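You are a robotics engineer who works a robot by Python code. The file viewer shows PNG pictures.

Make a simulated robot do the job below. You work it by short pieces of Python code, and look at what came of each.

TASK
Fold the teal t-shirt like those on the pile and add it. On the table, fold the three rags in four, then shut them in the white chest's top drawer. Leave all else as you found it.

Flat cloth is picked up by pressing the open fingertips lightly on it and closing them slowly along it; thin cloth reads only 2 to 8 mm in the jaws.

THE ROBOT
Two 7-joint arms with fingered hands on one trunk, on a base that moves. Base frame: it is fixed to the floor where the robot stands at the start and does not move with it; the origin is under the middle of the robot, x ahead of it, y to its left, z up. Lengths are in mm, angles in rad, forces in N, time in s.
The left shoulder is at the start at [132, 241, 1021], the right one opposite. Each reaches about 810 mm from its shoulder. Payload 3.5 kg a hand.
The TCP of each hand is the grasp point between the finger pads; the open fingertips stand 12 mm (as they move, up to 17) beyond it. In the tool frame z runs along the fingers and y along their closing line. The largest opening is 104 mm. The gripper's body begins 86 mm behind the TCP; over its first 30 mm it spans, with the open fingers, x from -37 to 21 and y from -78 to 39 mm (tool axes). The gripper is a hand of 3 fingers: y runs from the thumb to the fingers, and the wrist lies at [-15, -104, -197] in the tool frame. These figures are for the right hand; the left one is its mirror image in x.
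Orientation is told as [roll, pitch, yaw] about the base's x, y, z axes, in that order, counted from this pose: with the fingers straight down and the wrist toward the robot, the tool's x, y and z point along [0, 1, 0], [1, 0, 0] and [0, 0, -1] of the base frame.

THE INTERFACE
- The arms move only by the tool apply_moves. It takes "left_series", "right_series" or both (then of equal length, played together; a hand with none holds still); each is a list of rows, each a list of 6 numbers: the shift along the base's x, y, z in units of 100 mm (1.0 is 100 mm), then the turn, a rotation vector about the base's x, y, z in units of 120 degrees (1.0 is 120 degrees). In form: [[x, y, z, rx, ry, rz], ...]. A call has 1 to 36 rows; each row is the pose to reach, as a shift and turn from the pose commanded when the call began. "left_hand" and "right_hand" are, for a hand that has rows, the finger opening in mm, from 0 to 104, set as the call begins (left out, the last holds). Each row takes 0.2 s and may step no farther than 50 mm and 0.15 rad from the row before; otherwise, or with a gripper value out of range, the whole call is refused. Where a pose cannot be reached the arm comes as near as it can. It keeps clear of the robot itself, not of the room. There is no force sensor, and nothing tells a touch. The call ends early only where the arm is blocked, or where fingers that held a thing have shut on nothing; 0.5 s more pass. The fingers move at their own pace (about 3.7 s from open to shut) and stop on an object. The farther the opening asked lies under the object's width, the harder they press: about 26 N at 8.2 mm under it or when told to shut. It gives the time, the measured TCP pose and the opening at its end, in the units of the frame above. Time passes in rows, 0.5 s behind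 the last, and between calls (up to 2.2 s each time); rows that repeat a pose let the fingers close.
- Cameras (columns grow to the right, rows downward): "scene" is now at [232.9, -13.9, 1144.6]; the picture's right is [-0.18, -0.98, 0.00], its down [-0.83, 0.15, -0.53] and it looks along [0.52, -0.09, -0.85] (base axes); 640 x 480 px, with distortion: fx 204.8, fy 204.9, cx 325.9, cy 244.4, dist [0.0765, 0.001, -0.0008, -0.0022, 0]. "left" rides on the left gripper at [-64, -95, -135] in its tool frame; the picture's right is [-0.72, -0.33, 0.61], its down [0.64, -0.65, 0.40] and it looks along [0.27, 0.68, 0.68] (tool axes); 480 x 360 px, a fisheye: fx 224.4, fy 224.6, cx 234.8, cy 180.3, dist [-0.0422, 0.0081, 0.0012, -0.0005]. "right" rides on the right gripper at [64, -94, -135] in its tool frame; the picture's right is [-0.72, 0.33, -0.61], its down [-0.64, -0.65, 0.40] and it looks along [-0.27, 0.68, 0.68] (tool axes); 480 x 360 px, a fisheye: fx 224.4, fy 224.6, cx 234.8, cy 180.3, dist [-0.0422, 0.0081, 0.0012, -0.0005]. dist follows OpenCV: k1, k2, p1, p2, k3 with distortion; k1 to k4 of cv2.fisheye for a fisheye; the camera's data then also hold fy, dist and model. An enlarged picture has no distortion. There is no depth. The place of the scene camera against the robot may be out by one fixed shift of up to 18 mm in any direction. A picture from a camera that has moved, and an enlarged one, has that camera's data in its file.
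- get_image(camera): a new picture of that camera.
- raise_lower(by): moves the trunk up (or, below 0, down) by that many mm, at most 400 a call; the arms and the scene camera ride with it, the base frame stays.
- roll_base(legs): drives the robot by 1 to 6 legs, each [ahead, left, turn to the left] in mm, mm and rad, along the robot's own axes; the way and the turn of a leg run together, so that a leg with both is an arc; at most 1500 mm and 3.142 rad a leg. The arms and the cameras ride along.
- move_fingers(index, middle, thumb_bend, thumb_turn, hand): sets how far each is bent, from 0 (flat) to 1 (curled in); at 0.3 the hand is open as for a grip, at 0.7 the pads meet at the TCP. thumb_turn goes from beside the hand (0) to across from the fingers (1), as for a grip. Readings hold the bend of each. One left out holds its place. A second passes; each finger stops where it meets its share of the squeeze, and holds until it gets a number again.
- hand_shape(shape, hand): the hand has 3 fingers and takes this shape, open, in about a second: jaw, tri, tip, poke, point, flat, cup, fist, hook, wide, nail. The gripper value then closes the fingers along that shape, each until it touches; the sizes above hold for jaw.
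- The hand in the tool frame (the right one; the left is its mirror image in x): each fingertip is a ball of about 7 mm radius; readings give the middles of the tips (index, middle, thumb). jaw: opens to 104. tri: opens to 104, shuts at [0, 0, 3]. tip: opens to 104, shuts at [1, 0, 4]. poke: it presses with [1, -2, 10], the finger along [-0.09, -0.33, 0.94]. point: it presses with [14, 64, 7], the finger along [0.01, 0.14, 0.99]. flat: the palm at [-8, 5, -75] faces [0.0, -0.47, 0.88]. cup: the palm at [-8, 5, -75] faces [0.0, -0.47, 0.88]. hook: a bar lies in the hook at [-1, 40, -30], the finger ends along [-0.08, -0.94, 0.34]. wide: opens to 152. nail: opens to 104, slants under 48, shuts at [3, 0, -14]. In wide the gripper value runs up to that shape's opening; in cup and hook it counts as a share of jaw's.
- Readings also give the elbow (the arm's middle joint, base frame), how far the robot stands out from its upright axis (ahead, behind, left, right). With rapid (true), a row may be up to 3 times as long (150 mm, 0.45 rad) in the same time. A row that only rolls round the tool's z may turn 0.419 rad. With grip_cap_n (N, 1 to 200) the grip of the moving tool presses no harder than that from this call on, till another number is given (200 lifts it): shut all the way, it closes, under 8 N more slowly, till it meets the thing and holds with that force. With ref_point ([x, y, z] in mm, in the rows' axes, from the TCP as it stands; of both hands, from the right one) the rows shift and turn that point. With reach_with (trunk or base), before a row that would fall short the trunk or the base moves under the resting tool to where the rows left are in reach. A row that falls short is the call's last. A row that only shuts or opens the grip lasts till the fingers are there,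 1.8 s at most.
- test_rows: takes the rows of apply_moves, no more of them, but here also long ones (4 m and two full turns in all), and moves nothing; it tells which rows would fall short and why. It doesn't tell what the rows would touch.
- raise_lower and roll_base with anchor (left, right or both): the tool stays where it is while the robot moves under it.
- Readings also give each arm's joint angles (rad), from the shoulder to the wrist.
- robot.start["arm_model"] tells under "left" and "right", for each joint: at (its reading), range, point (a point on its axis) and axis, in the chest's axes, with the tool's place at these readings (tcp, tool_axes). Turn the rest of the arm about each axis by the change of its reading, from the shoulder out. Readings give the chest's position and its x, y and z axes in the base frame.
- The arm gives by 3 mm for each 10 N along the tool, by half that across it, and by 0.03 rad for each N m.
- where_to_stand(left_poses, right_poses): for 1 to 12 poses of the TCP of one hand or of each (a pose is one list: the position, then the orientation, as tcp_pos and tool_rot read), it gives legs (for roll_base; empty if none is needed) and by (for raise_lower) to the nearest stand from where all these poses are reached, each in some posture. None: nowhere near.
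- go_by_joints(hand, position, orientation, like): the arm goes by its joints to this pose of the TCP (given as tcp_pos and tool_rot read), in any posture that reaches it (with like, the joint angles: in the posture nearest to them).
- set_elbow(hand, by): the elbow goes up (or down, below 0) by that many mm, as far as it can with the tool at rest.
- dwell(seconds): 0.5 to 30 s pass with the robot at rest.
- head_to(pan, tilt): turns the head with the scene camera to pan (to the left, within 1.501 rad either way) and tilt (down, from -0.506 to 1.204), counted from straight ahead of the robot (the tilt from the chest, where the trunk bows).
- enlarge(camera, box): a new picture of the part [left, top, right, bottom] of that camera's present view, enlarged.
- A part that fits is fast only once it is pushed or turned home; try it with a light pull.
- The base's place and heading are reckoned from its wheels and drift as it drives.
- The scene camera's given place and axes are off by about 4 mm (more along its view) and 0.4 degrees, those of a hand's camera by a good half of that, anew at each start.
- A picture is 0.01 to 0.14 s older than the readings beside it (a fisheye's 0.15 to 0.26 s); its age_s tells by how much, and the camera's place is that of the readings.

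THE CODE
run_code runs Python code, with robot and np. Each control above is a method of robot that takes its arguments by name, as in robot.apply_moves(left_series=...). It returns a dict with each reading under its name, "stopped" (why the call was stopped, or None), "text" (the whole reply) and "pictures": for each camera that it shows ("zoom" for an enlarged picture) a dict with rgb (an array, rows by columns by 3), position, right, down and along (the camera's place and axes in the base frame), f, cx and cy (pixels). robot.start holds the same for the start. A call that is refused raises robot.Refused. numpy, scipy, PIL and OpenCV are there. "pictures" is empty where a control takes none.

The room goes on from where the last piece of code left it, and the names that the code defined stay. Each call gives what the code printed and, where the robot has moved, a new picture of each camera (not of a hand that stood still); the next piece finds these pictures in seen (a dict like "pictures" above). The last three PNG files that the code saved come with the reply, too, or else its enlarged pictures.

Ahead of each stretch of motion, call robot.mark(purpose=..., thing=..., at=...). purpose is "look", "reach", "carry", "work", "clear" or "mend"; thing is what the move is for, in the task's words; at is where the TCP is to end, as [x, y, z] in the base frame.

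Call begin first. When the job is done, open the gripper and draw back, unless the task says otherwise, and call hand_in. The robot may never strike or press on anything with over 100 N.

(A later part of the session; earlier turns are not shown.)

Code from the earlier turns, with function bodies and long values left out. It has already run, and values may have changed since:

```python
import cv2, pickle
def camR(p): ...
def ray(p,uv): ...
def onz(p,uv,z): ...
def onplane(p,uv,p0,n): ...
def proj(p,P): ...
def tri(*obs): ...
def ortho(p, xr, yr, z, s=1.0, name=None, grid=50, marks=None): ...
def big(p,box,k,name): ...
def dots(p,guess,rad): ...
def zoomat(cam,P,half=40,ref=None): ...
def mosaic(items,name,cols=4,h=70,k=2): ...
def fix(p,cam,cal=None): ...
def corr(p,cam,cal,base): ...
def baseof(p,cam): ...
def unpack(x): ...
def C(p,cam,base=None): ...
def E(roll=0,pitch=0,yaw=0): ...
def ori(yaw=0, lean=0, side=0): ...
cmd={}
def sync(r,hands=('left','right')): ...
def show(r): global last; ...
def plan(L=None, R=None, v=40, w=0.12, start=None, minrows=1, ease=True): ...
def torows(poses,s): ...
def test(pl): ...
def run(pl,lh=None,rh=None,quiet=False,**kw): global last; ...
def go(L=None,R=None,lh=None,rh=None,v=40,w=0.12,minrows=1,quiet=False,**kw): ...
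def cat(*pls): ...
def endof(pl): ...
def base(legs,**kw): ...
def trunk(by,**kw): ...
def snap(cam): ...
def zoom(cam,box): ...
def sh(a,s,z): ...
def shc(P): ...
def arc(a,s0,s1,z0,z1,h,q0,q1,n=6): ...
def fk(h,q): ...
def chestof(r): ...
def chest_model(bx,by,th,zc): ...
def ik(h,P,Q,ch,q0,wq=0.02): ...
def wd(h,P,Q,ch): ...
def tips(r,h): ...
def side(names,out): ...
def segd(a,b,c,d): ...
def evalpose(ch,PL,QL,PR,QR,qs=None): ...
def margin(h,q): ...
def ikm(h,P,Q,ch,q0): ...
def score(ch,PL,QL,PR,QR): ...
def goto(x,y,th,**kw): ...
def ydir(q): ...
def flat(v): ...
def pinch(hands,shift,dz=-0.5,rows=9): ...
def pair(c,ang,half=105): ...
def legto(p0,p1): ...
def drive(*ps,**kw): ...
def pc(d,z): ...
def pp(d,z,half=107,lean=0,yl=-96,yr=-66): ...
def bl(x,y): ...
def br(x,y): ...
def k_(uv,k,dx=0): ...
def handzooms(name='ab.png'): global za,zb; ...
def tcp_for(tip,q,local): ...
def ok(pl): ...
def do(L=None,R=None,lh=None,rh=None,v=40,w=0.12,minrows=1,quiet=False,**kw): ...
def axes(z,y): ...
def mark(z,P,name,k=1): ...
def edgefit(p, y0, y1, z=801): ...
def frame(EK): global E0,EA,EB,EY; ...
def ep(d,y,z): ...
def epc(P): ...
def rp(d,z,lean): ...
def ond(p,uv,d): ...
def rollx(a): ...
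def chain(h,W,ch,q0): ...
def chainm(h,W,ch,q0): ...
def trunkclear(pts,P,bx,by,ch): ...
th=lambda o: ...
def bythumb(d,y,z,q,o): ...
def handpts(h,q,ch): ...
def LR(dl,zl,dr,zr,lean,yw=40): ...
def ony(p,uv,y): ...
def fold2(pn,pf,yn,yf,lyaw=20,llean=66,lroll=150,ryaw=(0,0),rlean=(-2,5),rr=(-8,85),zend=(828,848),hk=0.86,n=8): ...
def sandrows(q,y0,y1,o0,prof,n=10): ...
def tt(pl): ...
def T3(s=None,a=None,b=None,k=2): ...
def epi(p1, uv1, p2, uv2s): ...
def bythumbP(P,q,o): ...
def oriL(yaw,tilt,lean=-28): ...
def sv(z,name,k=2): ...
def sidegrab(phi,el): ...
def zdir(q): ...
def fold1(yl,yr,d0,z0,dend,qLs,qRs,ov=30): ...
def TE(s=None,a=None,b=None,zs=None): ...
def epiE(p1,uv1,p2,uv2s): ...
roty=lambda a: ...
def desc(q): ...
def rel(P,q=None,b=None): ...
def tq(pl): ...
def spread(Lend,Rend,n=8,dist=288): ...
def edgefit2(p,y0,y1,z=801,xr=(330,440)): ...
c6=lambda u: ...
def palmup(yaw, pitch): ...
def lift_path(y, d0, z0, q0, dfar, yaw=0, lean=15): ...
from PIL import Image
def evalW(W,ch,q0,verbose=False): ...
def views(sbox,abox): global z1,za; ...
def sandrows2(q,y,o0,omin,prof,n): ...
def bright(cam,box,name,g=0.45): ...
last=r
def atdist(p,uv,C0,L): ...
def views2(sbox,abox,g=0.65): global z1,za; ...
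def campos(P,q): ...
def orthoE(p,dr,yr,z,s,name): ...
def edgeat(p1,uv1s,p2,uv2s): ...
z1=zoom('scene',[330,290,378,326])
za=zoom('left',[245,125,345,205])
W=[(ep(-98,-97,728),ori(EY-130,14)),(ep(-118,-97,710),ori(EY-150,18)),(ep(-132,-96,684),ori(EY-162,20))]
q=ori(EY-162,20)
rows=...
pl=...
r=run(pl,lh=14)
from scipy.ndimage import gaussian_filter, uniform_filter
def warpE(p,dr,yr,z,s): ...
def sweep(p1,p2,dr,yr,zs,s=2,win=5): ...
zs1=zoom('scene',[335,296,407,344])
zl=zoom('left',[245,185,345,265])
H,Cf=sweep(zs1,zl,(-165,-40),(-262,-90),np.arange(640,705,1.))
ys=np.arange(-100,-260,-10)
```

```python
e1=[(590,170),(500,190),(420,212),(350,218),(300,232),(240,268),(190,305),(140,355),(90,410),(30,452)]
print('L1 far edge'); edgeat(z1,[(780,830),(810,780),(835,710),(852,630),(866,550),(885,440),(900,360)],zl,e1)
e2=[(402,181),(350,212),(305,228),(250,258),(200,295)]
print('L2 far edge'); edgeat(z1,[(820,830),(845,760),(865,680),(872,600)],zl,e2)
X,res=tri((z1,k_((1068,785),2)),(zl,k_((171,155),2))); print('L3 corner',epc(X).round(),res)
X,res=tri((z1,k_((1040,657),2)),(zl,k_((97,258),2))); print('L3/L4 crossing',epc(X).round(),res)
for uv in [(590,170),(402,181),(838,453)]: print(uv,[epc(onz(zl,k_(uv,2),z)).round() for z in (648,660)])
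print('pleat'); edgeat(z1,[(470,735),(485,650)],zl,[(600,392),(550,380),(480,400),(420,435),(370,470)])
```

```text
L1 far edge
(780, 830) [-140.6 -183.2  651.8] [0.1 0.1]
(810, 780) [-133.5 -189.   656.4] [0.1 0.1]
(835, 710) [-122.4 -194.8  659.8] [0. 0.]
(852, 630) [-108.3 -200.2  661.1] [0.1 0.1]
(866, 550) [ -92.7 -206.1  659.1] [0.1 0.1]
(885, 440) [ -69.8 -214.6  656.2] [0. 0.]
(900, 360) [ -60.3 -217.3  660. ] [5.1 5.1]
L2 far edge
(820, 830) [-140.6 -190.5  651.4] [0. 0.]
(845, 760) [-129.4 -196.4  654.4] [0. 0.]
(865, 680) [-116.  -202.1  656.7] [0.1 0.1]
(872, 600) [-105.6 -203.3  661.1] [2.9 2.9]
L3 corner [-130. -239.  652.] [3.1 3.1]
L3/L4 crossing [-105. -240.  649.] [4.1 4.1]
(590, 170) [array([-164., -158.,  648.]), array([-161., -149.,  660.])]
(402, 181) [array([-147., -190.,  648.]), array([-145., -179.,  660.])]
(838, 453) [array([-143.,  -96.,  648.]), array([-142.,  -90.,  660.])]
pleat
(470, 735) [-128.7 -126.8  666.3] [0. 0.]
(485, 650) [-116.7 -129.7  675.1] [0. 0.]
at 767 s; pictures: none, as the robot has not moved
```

```python
qe=ori(EY-110,2)
W=[bythumb(-100,-165,730,qe,24),bythumb(-103,-176,685,qe,24),bythumb(-103,-176,660,qe,24)]
Wp=[(ep(-100,-200,675),qe),(ep(-82,-245,668),ori(EY-100,4))]
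print(evalW(W+Wp,chestof(last),np.array(last['left_joint angles']),True)[:2],[campos(*x).round() for x in W+Wp])
pl=plan(L=W,v=[26,20,10]); cs=np.array([campos(*x) for x in pl['left']]); assert ((cs[:,0]>-150)|(cs[:,2]>806)).all()
robot.mark(purpose='mend',thing='orange rag',at=W[-1][0].round().tolist())
ok(pl); r=run(pl,lh=24); print([epc(t).round() for t in tips(last,'left')],epc(r['left_elbow']).round())
views2([345,295,417,349],[190,160,330,300],0.7)
```

```text
[1.52, 0.1, -1.65, 1.47, 1.69, -0.87, -0.69] 0.5 [-126.  182.  973.] [-55. -84. 927.]
   [1.35, 0.05, -1.57, 1.36, 1.56, -0.91, -0.76] 0.45 [-145.  166.  929.] [-58. -95. 882.]
   [1.3, 0.03, -1.57, 1.29, 1.55, -0.89, -0.82] 0.43 [-154.  161.  915.] [-58. -95. 857.]
   [1.33, 0.01, -1.57, 1.26, 1.59, -0.9, -0.84] 0.41 [-149.  155.  924.] [ -48. -100.  869.]
   [1.31, -0.11, -1.57, 1.09, 1.54, -0.79, -0.72] 0.29 [-157.  118.  921.] [ -47. -131.  858.]
([0.5, 0.45, 0.43, 0.41, 0.29], [0.1, 0.05, 0.03, 0.01, -0.11]) [array([-133.,  -59.,  873.]), array([-136.,  -70.,  828.]), array([-136.,  -70.,  803.]), array([-126.,  -76.,  814.]), array([-128., -122.,  803.])]
t 769.8 stopped None base [-235.7, -14.5, -0.089] chest [-142.8, -23.9, 1073.2] out [520.0, 240.0, 300.0, 600.0]
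  left: [169.4, -185.1, 664.1] rot [   0.    -2.1 -114.8] open 22.1 err [-0.  -0.   0.4] elbow [168.0, 170.0, 940.0] q [1.41, 0.02, -1.73, 1.29, 1.7, -0.77, -0.83]
  right: [-48.8, -382.5, 635.1] rot [  -0.2   77.5 -175.1] open 35.2 err [ 0.  -0.2 -0.1] elbow [-216.0, -552.0, 1003.0] q [-0.6, 1.38, -0.87, 2.18, -1.2, -0.92, -1.02]
[array([-122., -210.,  661.]), array([-106., -217.,  661.]), array([-103., -176.,  660.])] [-140.  159.  940.]
at 770 s; pictures: scene, left, s.png, ab.png
```

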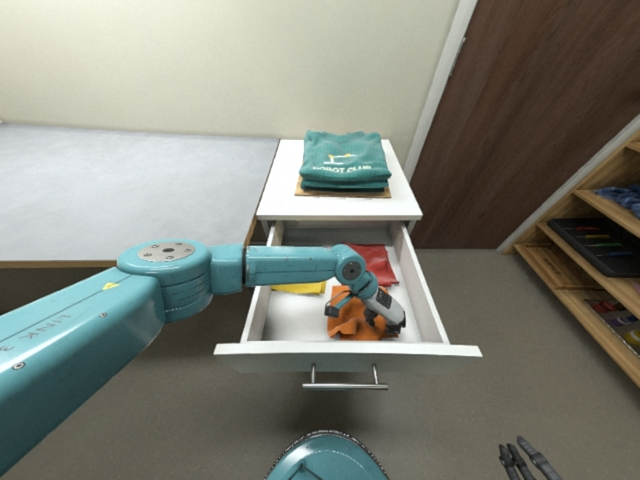

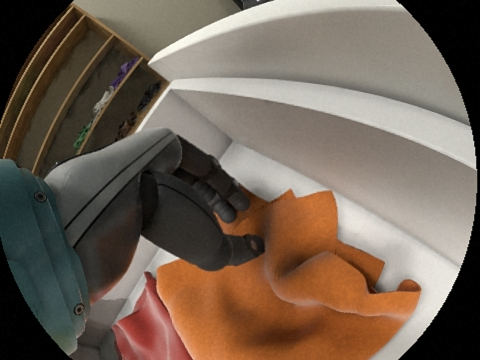

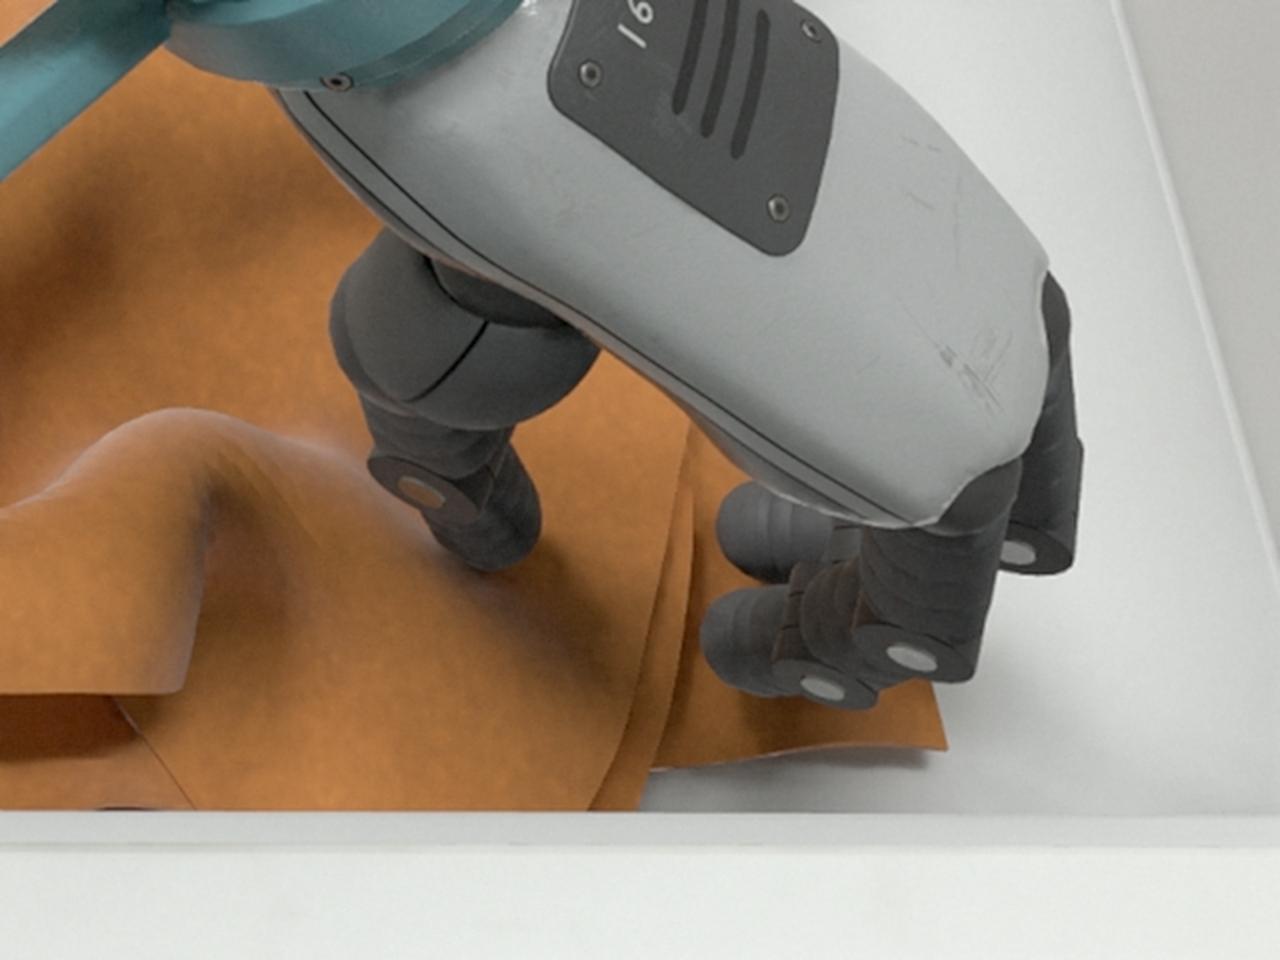

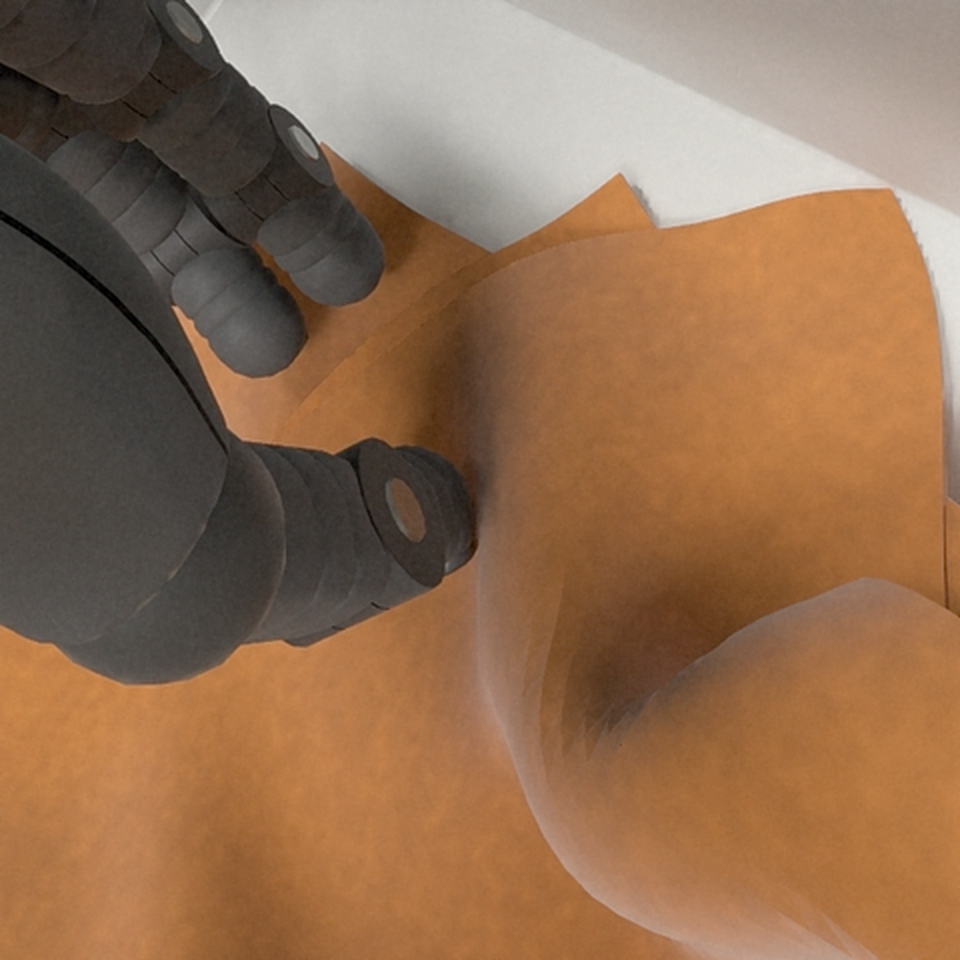

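```python
e1=[(660,228),(590,238),(520,260),(470,287),(400,335),(330,385),(285,425)]
print('L1'); edgeat(z1,[(600,790),(625,730),(642,660),(660,570)],za,e1)
e2=[(621,173),(560,215),(490,252),(420,298),(360,345)]
print('L2'); edgeat(z1,[(645,790),(665,720),(682,650),(692,570)],za,e2)
print('L3 side'); edgeat(z1,[(680,768),(760,758),(850,745)],za,[(490,250),(440,222),(380,185),(325,143)])
for t in tips(last,'left'): print((proj(z1,t[None])[0]*2).round(),(proj(za,t[None])[0]*2).round())
```

```text
L1
(600, 790) [-138.8 -187.1  653.4] [0. 0.]
(625, 730) [-131.2 -191.7  654.7] [0. 0.]
(642, 660) [-121.8 -195.5  655.6] [0. 0.]
(660, 570) [-109.6 -200.1  656.8] [0. 0.]
L2
(645, 790) [-138.3 -193.8  651.4] [0. 0.]
(665, 720) [-129.1 -198.1  652.4] [0. 0.]
(682, 650) [-119.5 -202.3  652.6] [0. 0.]
(692, 570) [-111.1 -204.4  654.7] [2.2 2.2]
L3 side
(680, 768) [-134.9 -199.7  650.1] [0. 0.]
(760, 758) [-134.  -210.9  651.4] [0. 0.]
(850, 745) [-133.7 -222.5  656. ] [0. 0.]
[754. 649.] [341. 252.]
[777. 532.] [254. 324.]
[488. 514.] [411. 511.]
at 770 s; pictures: none, as the robot has not moved
```

```python
qe=ori(EY-110,-2)
r=do(L=[bythumb(-103,-176,659.5,qe,22)],minrows=2,quiet=True); print([epc(t).round(1) for t in tips(last,'left')])
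rows=[bythumb(np.interp(t,[0,0.9],[-103,-104]),np.interp(t,[0,0.9],[-176,-179]),np.interp(t,[0,0.6,1.0],[659.5,659.3,660.5]),qe,max(0,22-28*t)) for t in np.arange(1,8)*0.2]
pl={'left':rows}; ok(pl); r=run(pl,lh=0,quiet=True); print([epc(t).round(1) for t in tips(last,'left')],last['left_fingertips'])
P=epc(cmd['left'][0]); r=do(L=[(ep(P[0],P[1]-4,P[2]+16),qe)],v=8)
views2([345,295,417,349],[180,140,380,340],0.7)
```

```text
[array([-122.5, -210.1,  658.1]), array([-105.9, -216.8,  657.6]), array([-102.8, -175.7,  659.3])]
[array([-111.7, -184.2,  660.2]), array([ -95.2, -189.1,  659.9]), array([-102.9, -184.5,  659. ])] [[-5.9, -0.5, 2.9], [11.3, -1.6, 3.3], [2.5, -3.2, 4.2]]
t 773.2 stopped None base [-235.7, -14.5, -0.089] chest [-142.7, -23.9, 1073.2] out [520.0, 240.0, 300.0, 600.0]
  left: [172.7, -181.3, 679.5] rot [   0.1    1.8 -114.8] open 0.0 err [-0.1 -0.   0.3] elbow [175.0, 165.0, 957.0] q [1.47, 0.01, -1.75, 1.33, 1.66, -0.82, -0.73]
  right: [-48.9, -382.5, 635.1] rot [  -0.3   77.5 -175.1] open 35.2 err [-0.1 -0.2 -0.1] elbow [-216.0, -552.0, 1003.0] q [-0.6, 1.38, -0.87, 2.18, -1.2, -0.92, -1.02]
at 773 s; pictures: scene, left, s.png, ab.png
```

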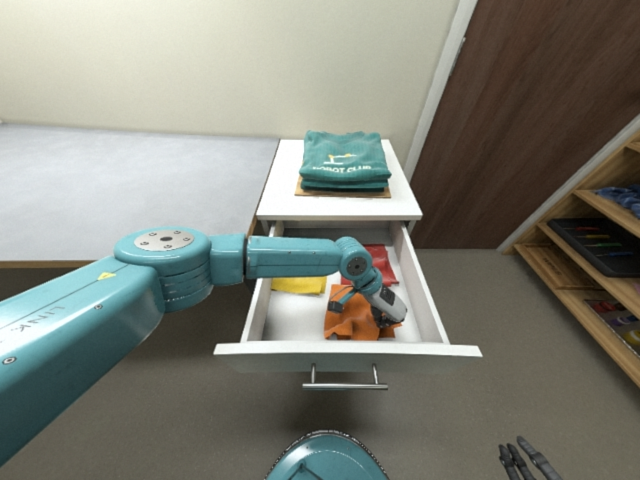

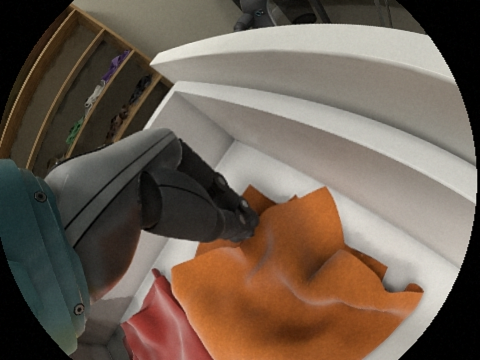

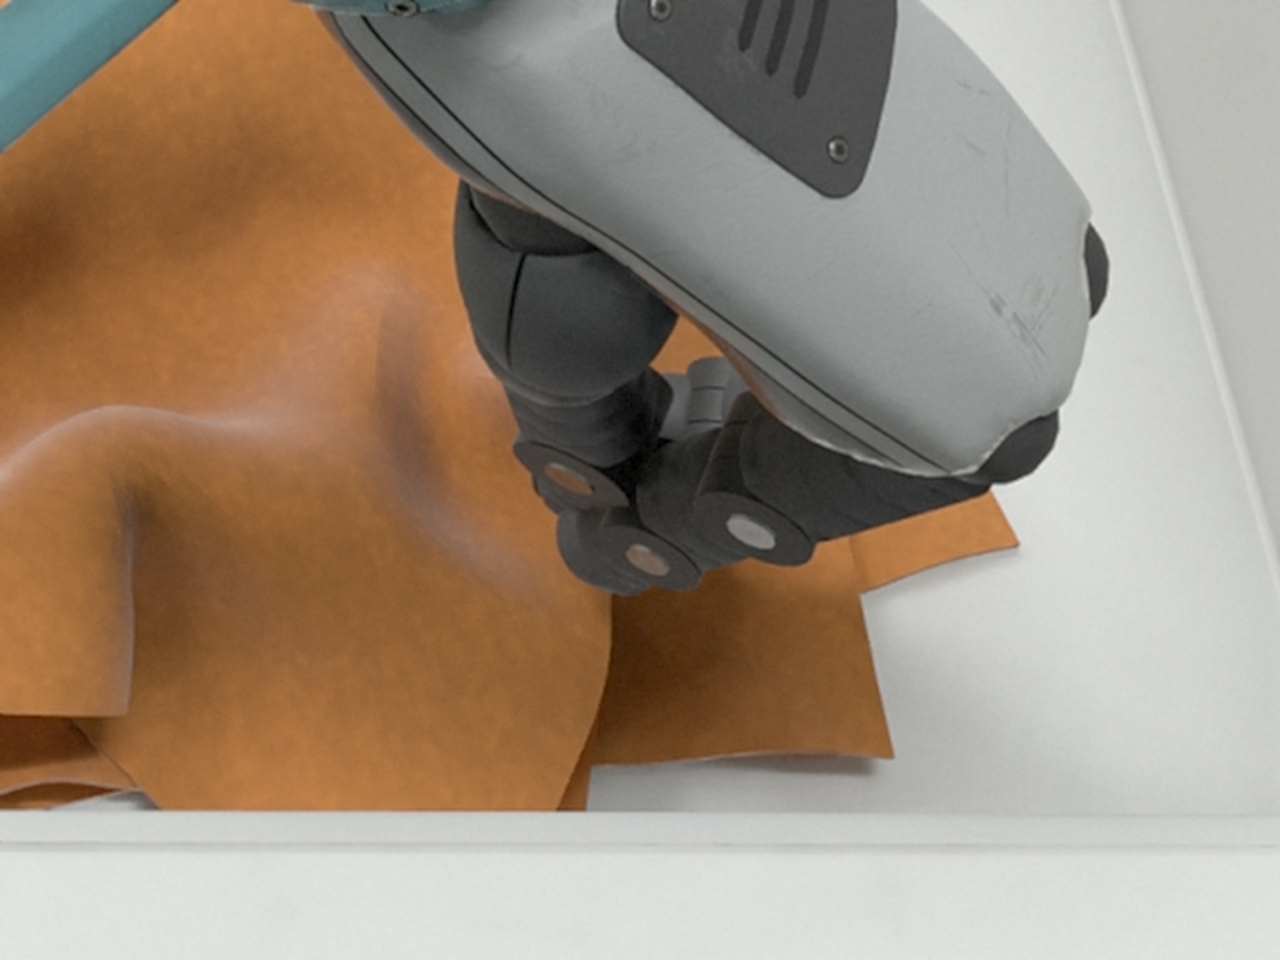

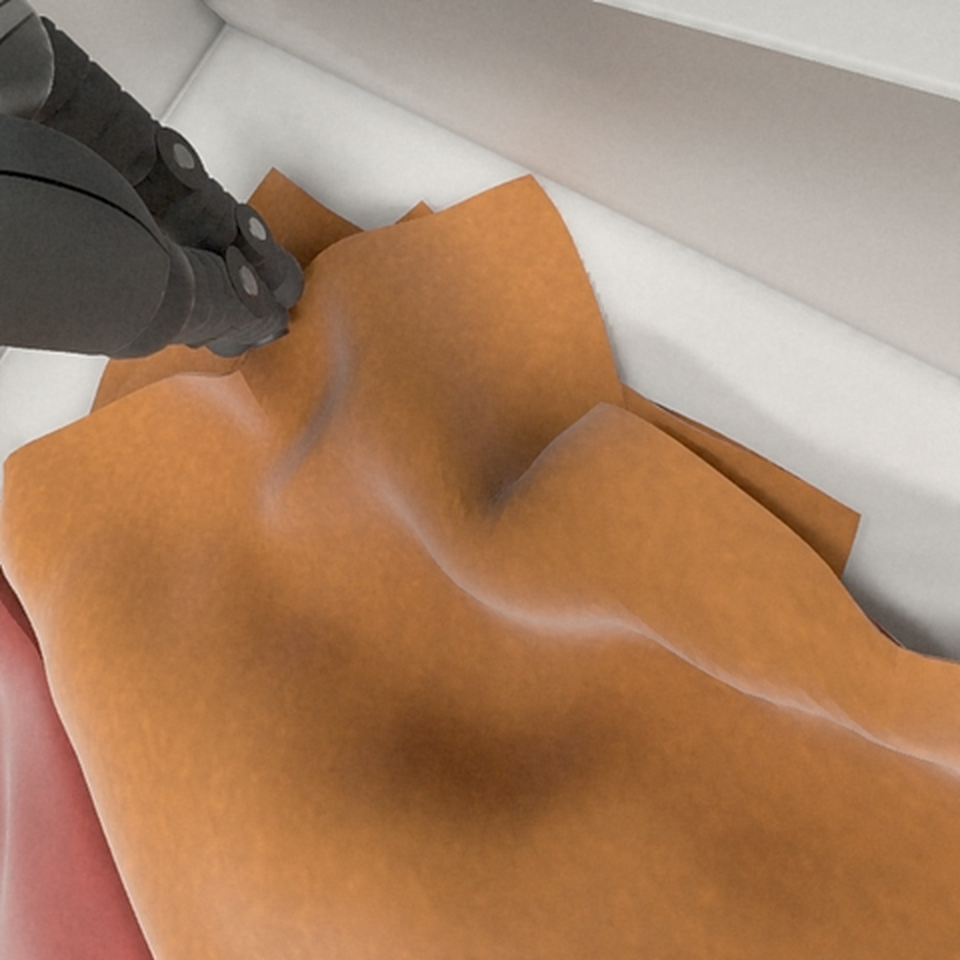

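```python
e1=[(530,175),(440,210),(365,232),(335,245),(305,268)]
print('L1'); edgeat(z1,[(562,800),(585,745),(603,690),(610,640),(611,600)],za,e1)
print([epc(t).round(1) for t in tips(last,'left')])
zb=bright('left',[215,195,285,265],'ab.png',0.55)
zs=bright('scene',[368,312,398,338],'s.png',0.55)
```

```text
L1
(562, 800) [-141.6 -180.3  658.4] [0. 0.]
(585, 745) [-135.5 -183.8  662. ] [0. 0.]
(603, 690) [-129.1 -186.8  665. ] [0. 0.]
(610, 640) [-122.9 -188.5  666.9] [0. 0.]
(611, 600) [-118.4 -188.9  669. ] [0.2 0.2]
[array([-113.3, -188.1,  676.8]), array([ -96.3, -191.9,  676.9]), array([-105.1, -188.9,  676. ])]
at 773 s; pictures: ab.png, s.png
```

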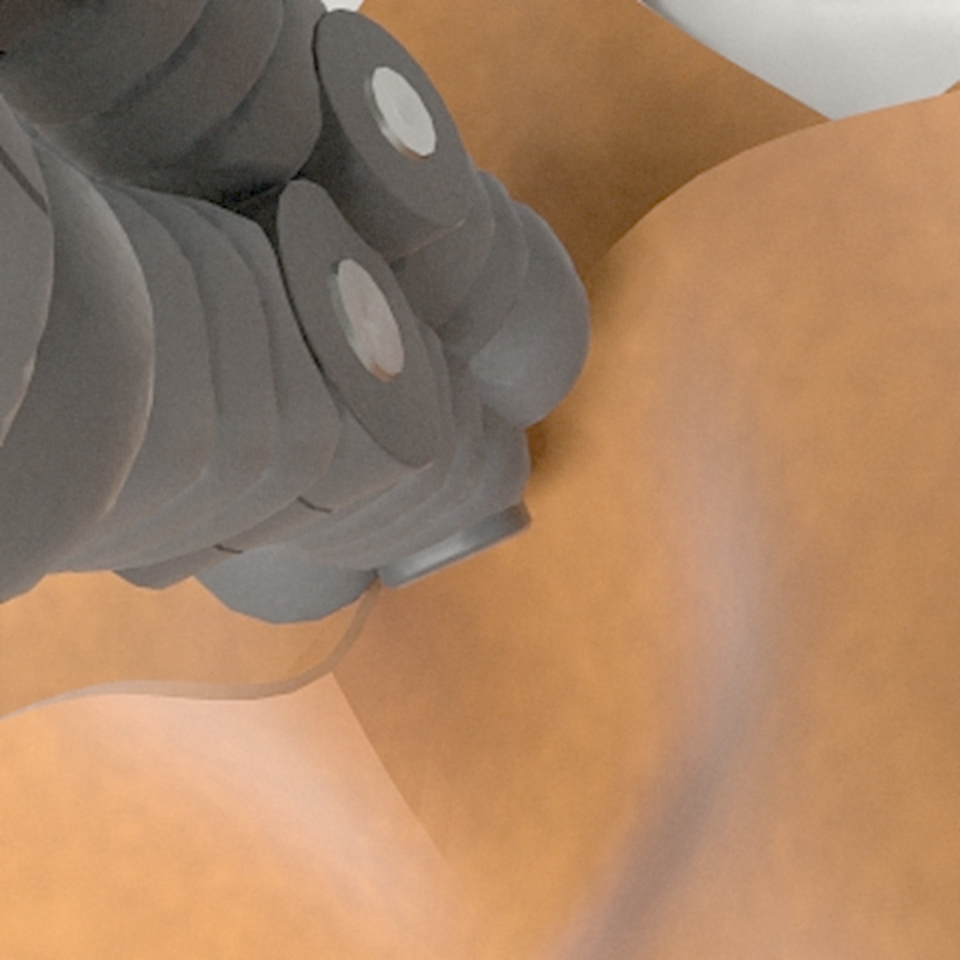

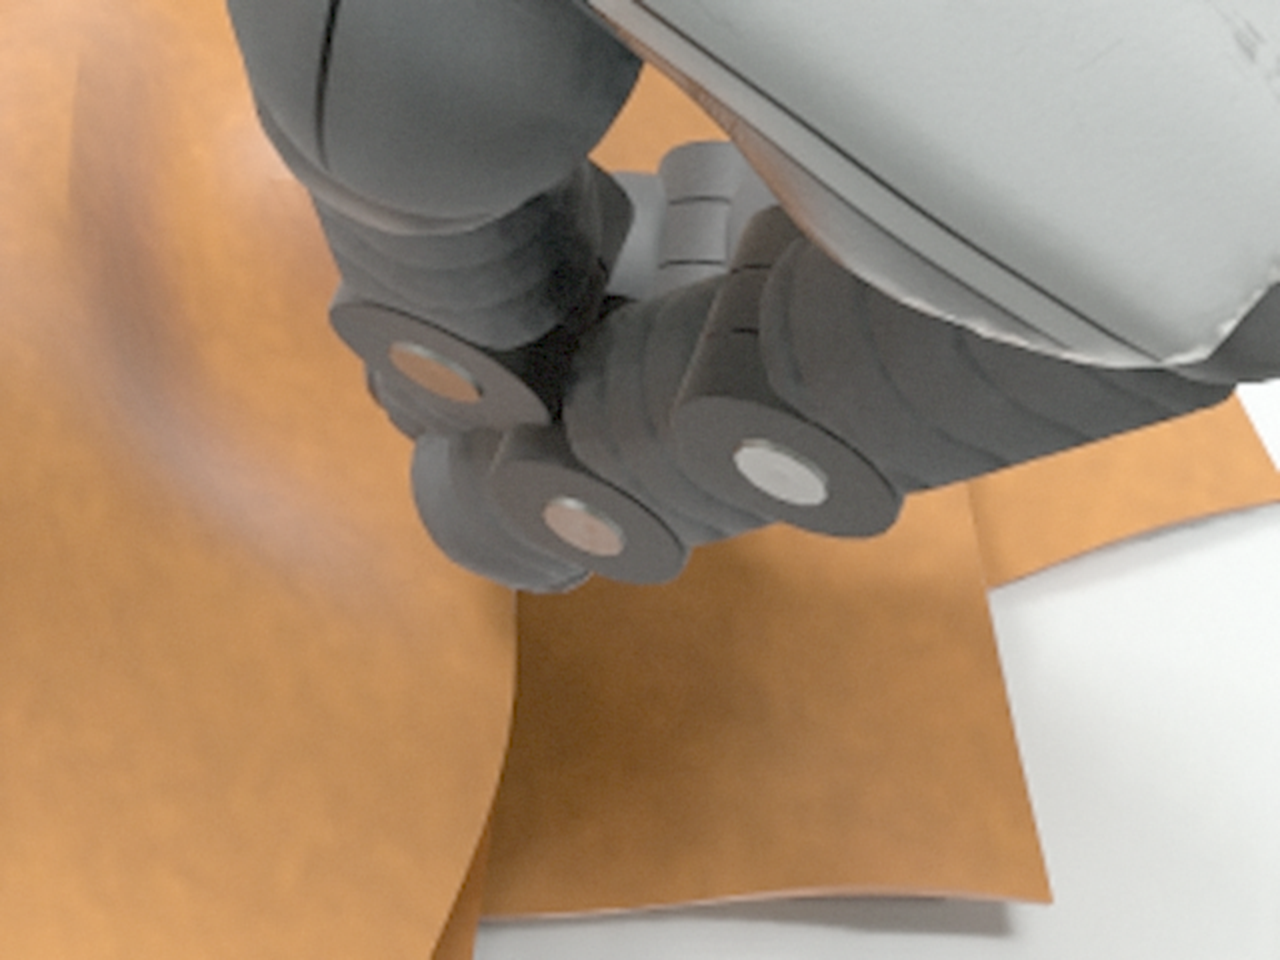

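```python
W=[(ep(-96,-215,678),ori(EY-106,0)),(ep(-84,-242,675),ori(EY-102,2))]
robot.mark(purpose='mend',thing='orange rag',at=W[-1][0].round().tolist())
r=do(L=W,v=9); print(epc(r['left_elbow']).round())
views2([322,280,422,355],[180,140,420,360],0.7)
orthoE(snap('left'),(-190,40),(-300,-40),655,4,'b.png'); print(epc(np.array(za['position'])).round())
```

```text
t 774.9 stopped None base [-235.7, -14.5, -0.089] chest [-142.6, -23.9, 1072.9] out [530.0, 240.0, 300.0, 600.0]
  left: [191.1, -234.5, 675.1] rot [   0.1   -2.1 -106.8] open 0.0 err [-0.2 -0.1  0.1] elbow [153.0, 128.0, 931.0] q [1.35, -0.12, -1.6, 1.1, 1.56, -0.82, -0.72]
  right: [-48.8, -382.6, 635.1] rot [  -0.2   77.5 -175. ] open 35.2 err [ 0.  -0.3 -0.1] elbow [-216.0, -552.0, 1003.0] q [-0.61, 1.38, -0.87, 2.18, -1.2, -0.92, -1.02]
[-152.  116.  931.]
[-125. -133.  805.]
at 775 s; pictures: scene, left, s.png, ab.png, b.png
```

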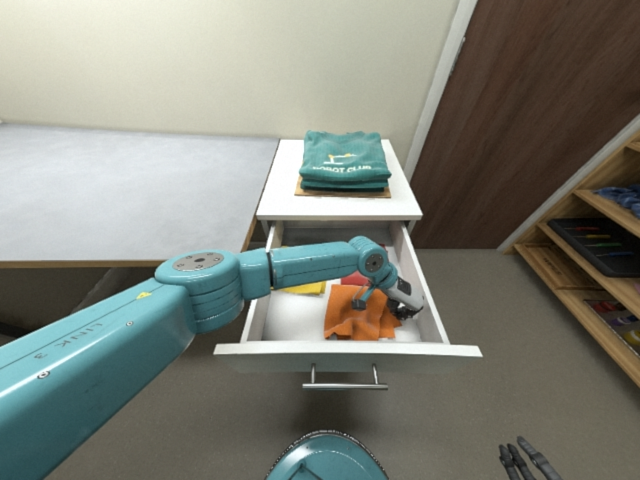

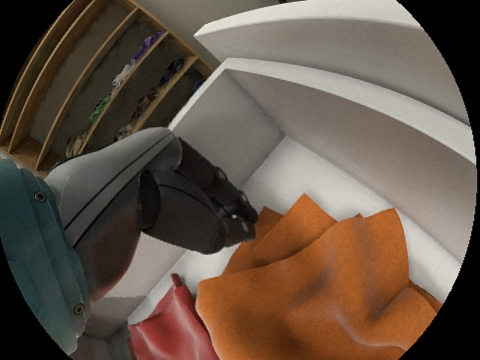

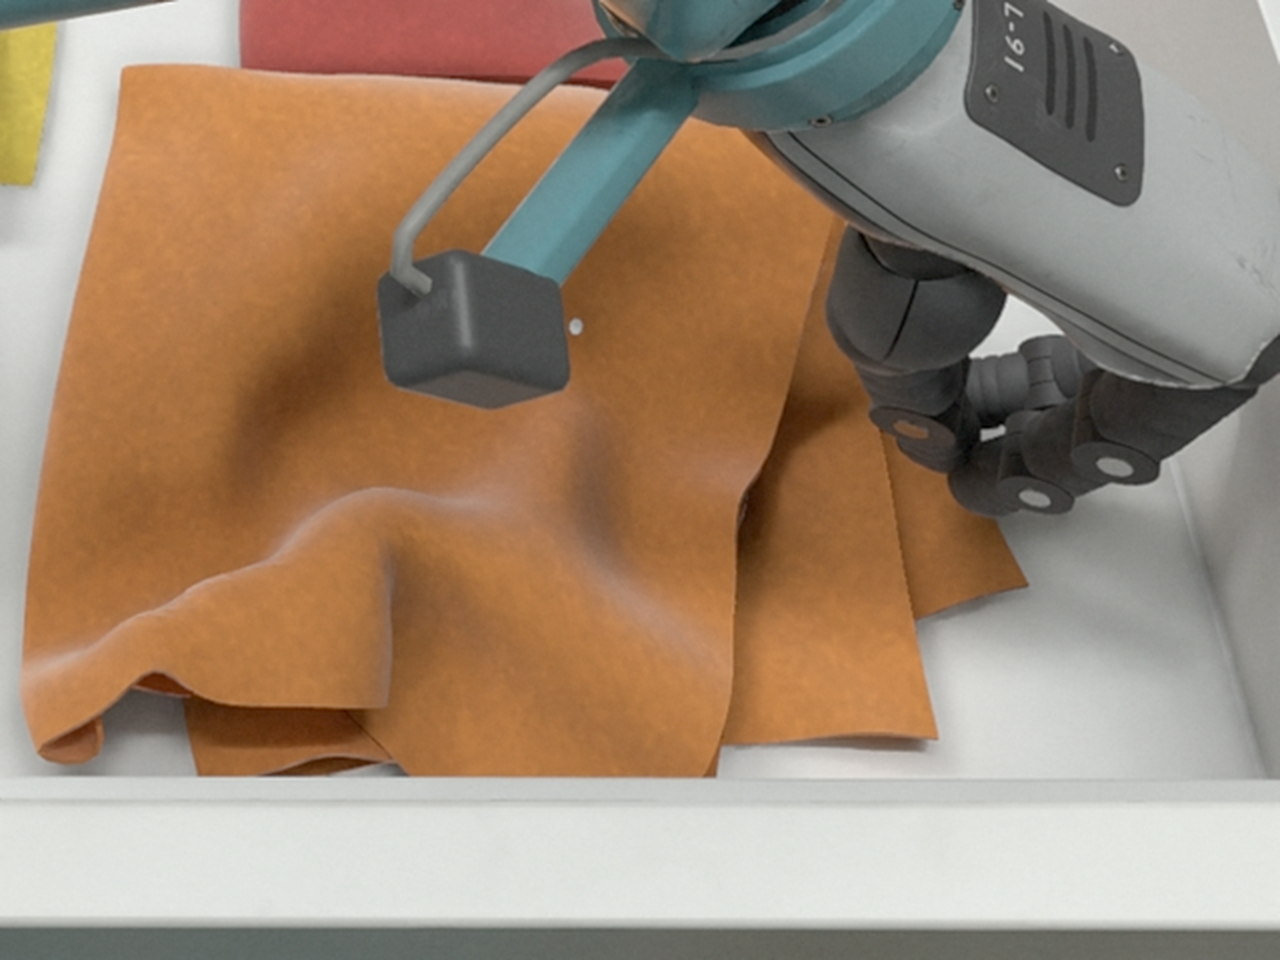

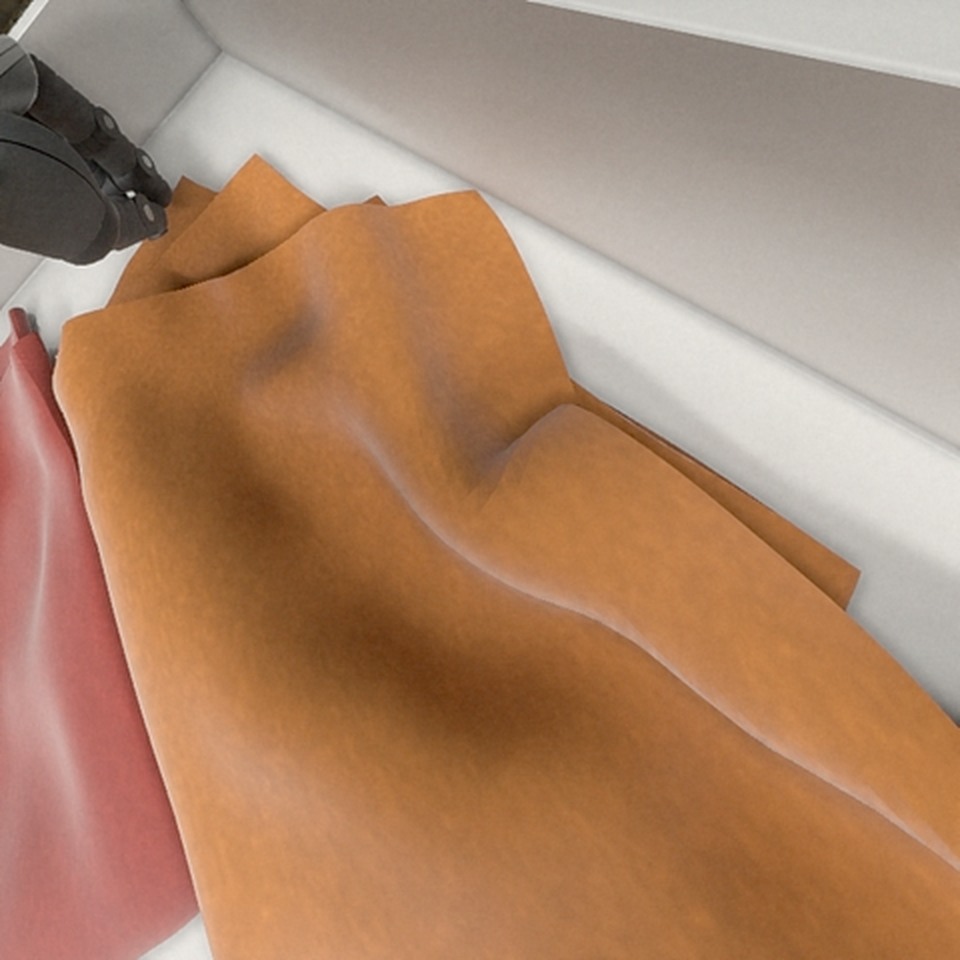

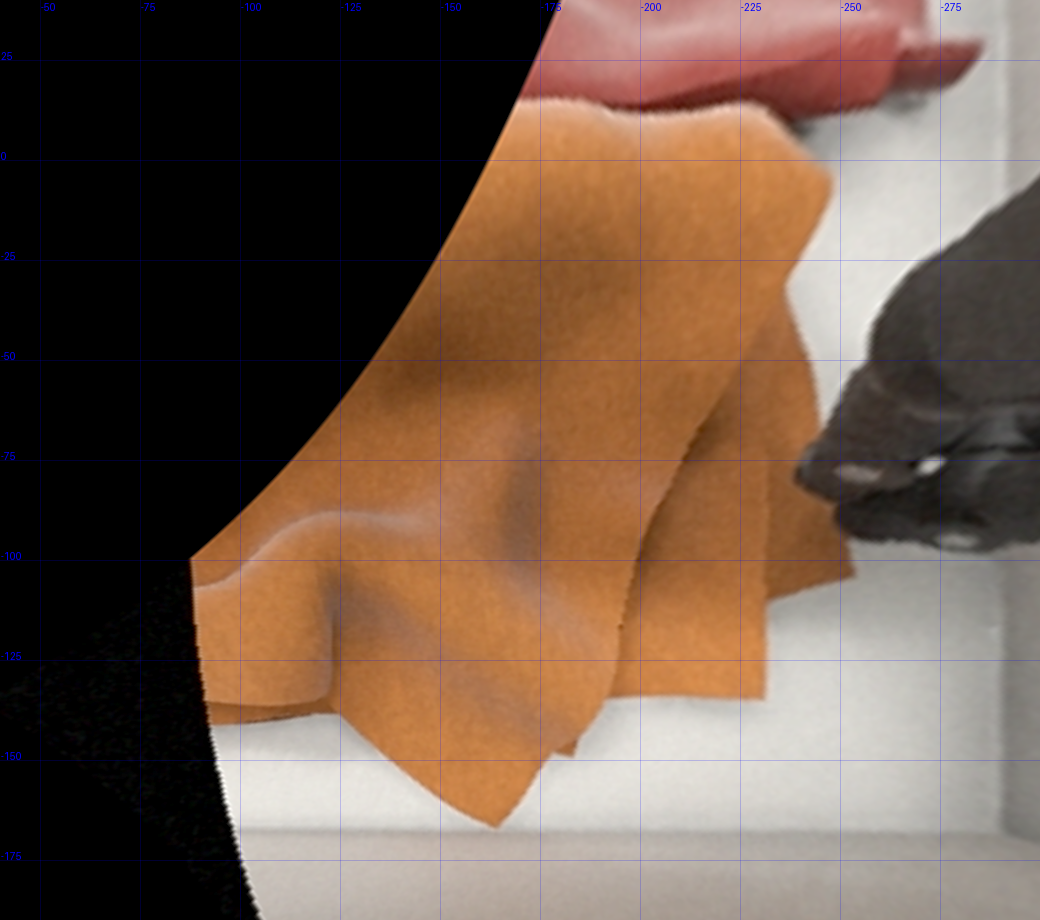

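```python
e1=[(476,191),(420,200),(375,204),(345,206),(322,215),(280,246),(230,275),(170,292),(105,308),(70,320)]
print('L1'); edgeat(z1,[(712,760),(733,690),(736,620),(738,560),(742,500),(765,455),(780,410),(797,350),(815,285)],za,e1)
zs=bright('scene',[366,295,402,335],'s.png',0.55)
zb=bright('left',[215,185,315,265],'ab.png',0.55)
```

```text
L1
(712, 760) [-141.5 -181.8  663.9] [0.1 0.1]
(733, 690) [-130.8 -186.3  670.5] [0. 0.]
(736, 620) [-117.2 -189.4  669.3] [0. 0.]
(738, 560) [-106.5 -191.2  671.6] [0.1 0.1]
(742, 500) [ -95.1 -193.7  673.3] [0. 0.]
(765, 455) [ -83.7 -201.4  667.8] [0.2 0.2]
(780, 410) [ -74.7 -205.9  669.2] [0.1 0.1]
(797, 350) [ -64.1 -210.4  674.4] [0.1 0.1]
(815, 285) [ -53.1 -214.5  682. ] [0.1 0.1]
at 775 s; pictures: s.png, ab.png
```

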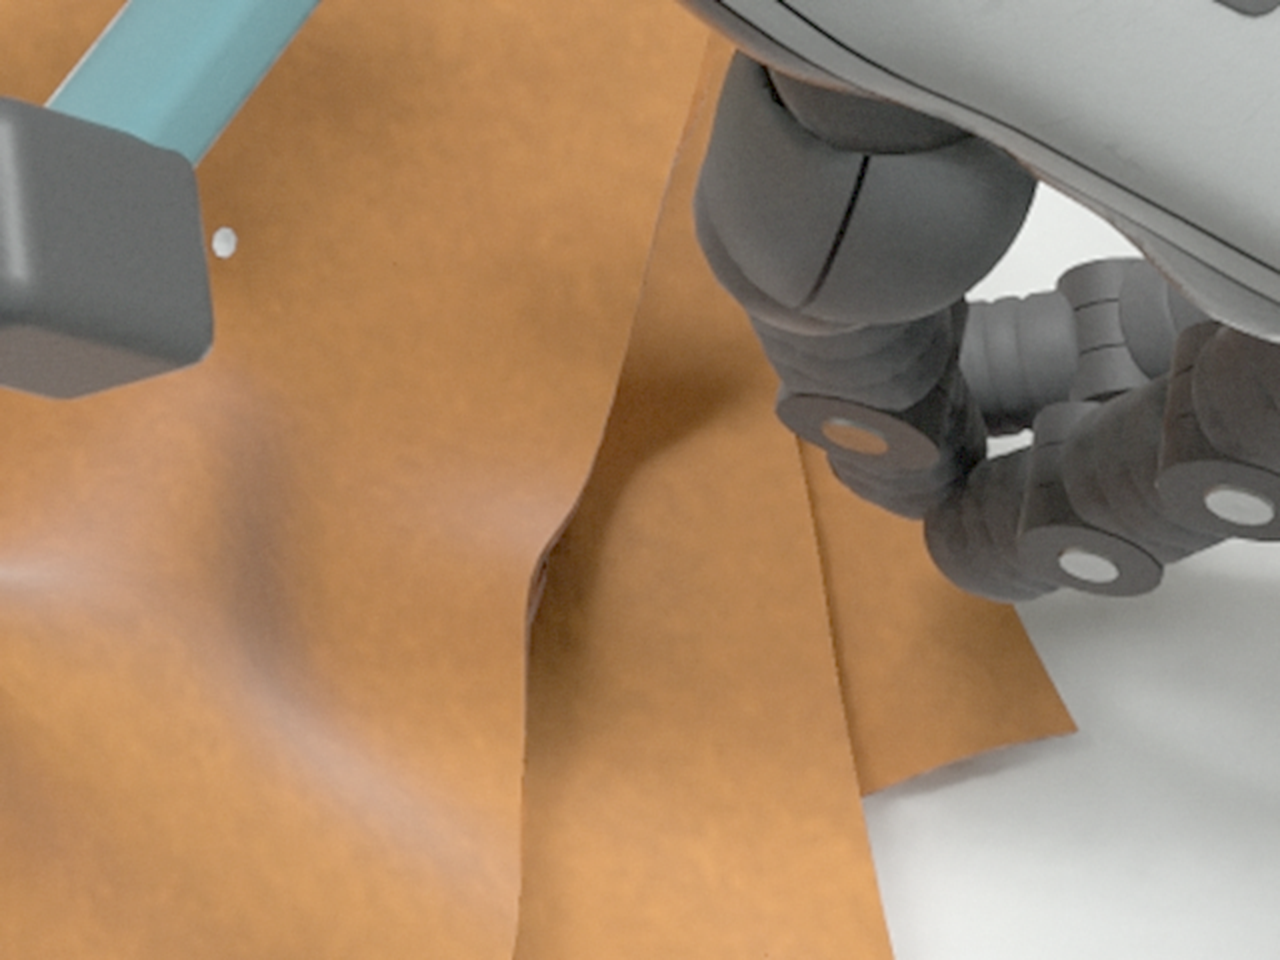

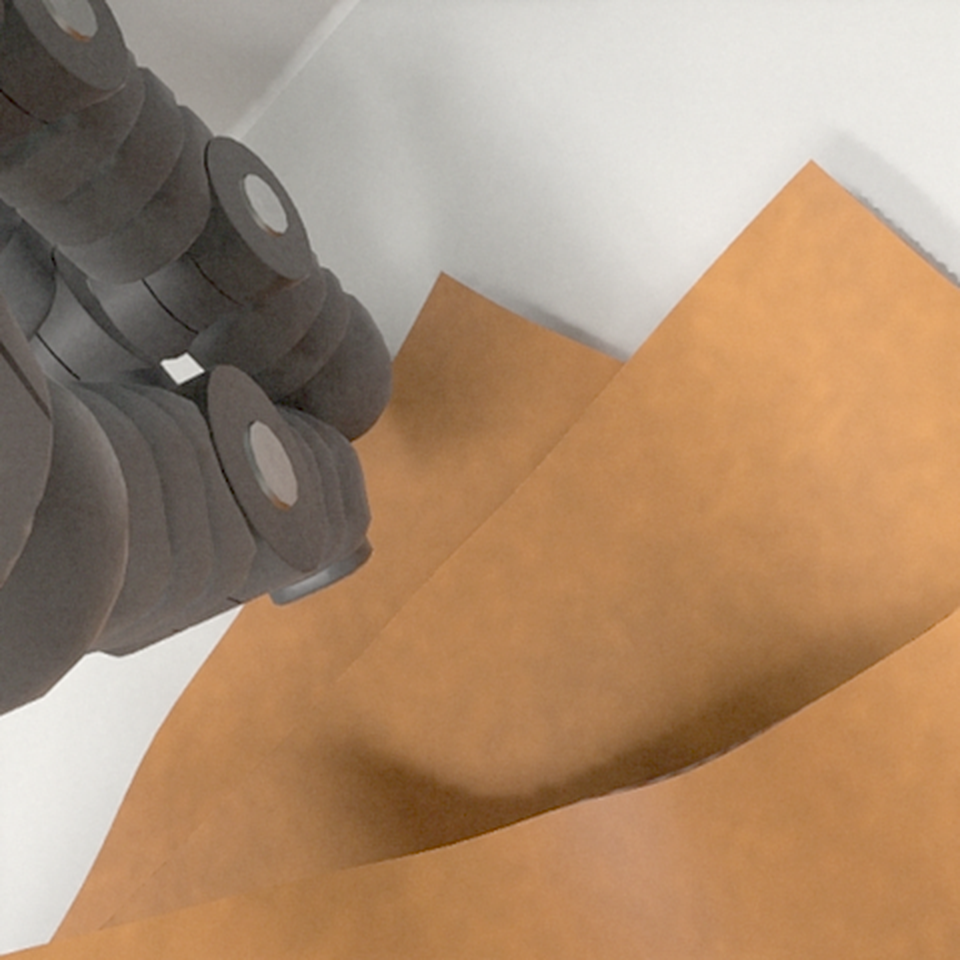

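```python
from PIL import Image
a=robot.get_image(camera='scene'); b=robot.get_image(camera='left')
Image.fromarray(a['pictures']['scene']['rgb']).resize((1280,960)).save('s.png')
Image.fromarray(b['pictures']['left']['rgb']).resize((960,720)).save('l.png')
print(a['text'])
```

```text
taken
at 775 s; pictures: s.png, l.png
```

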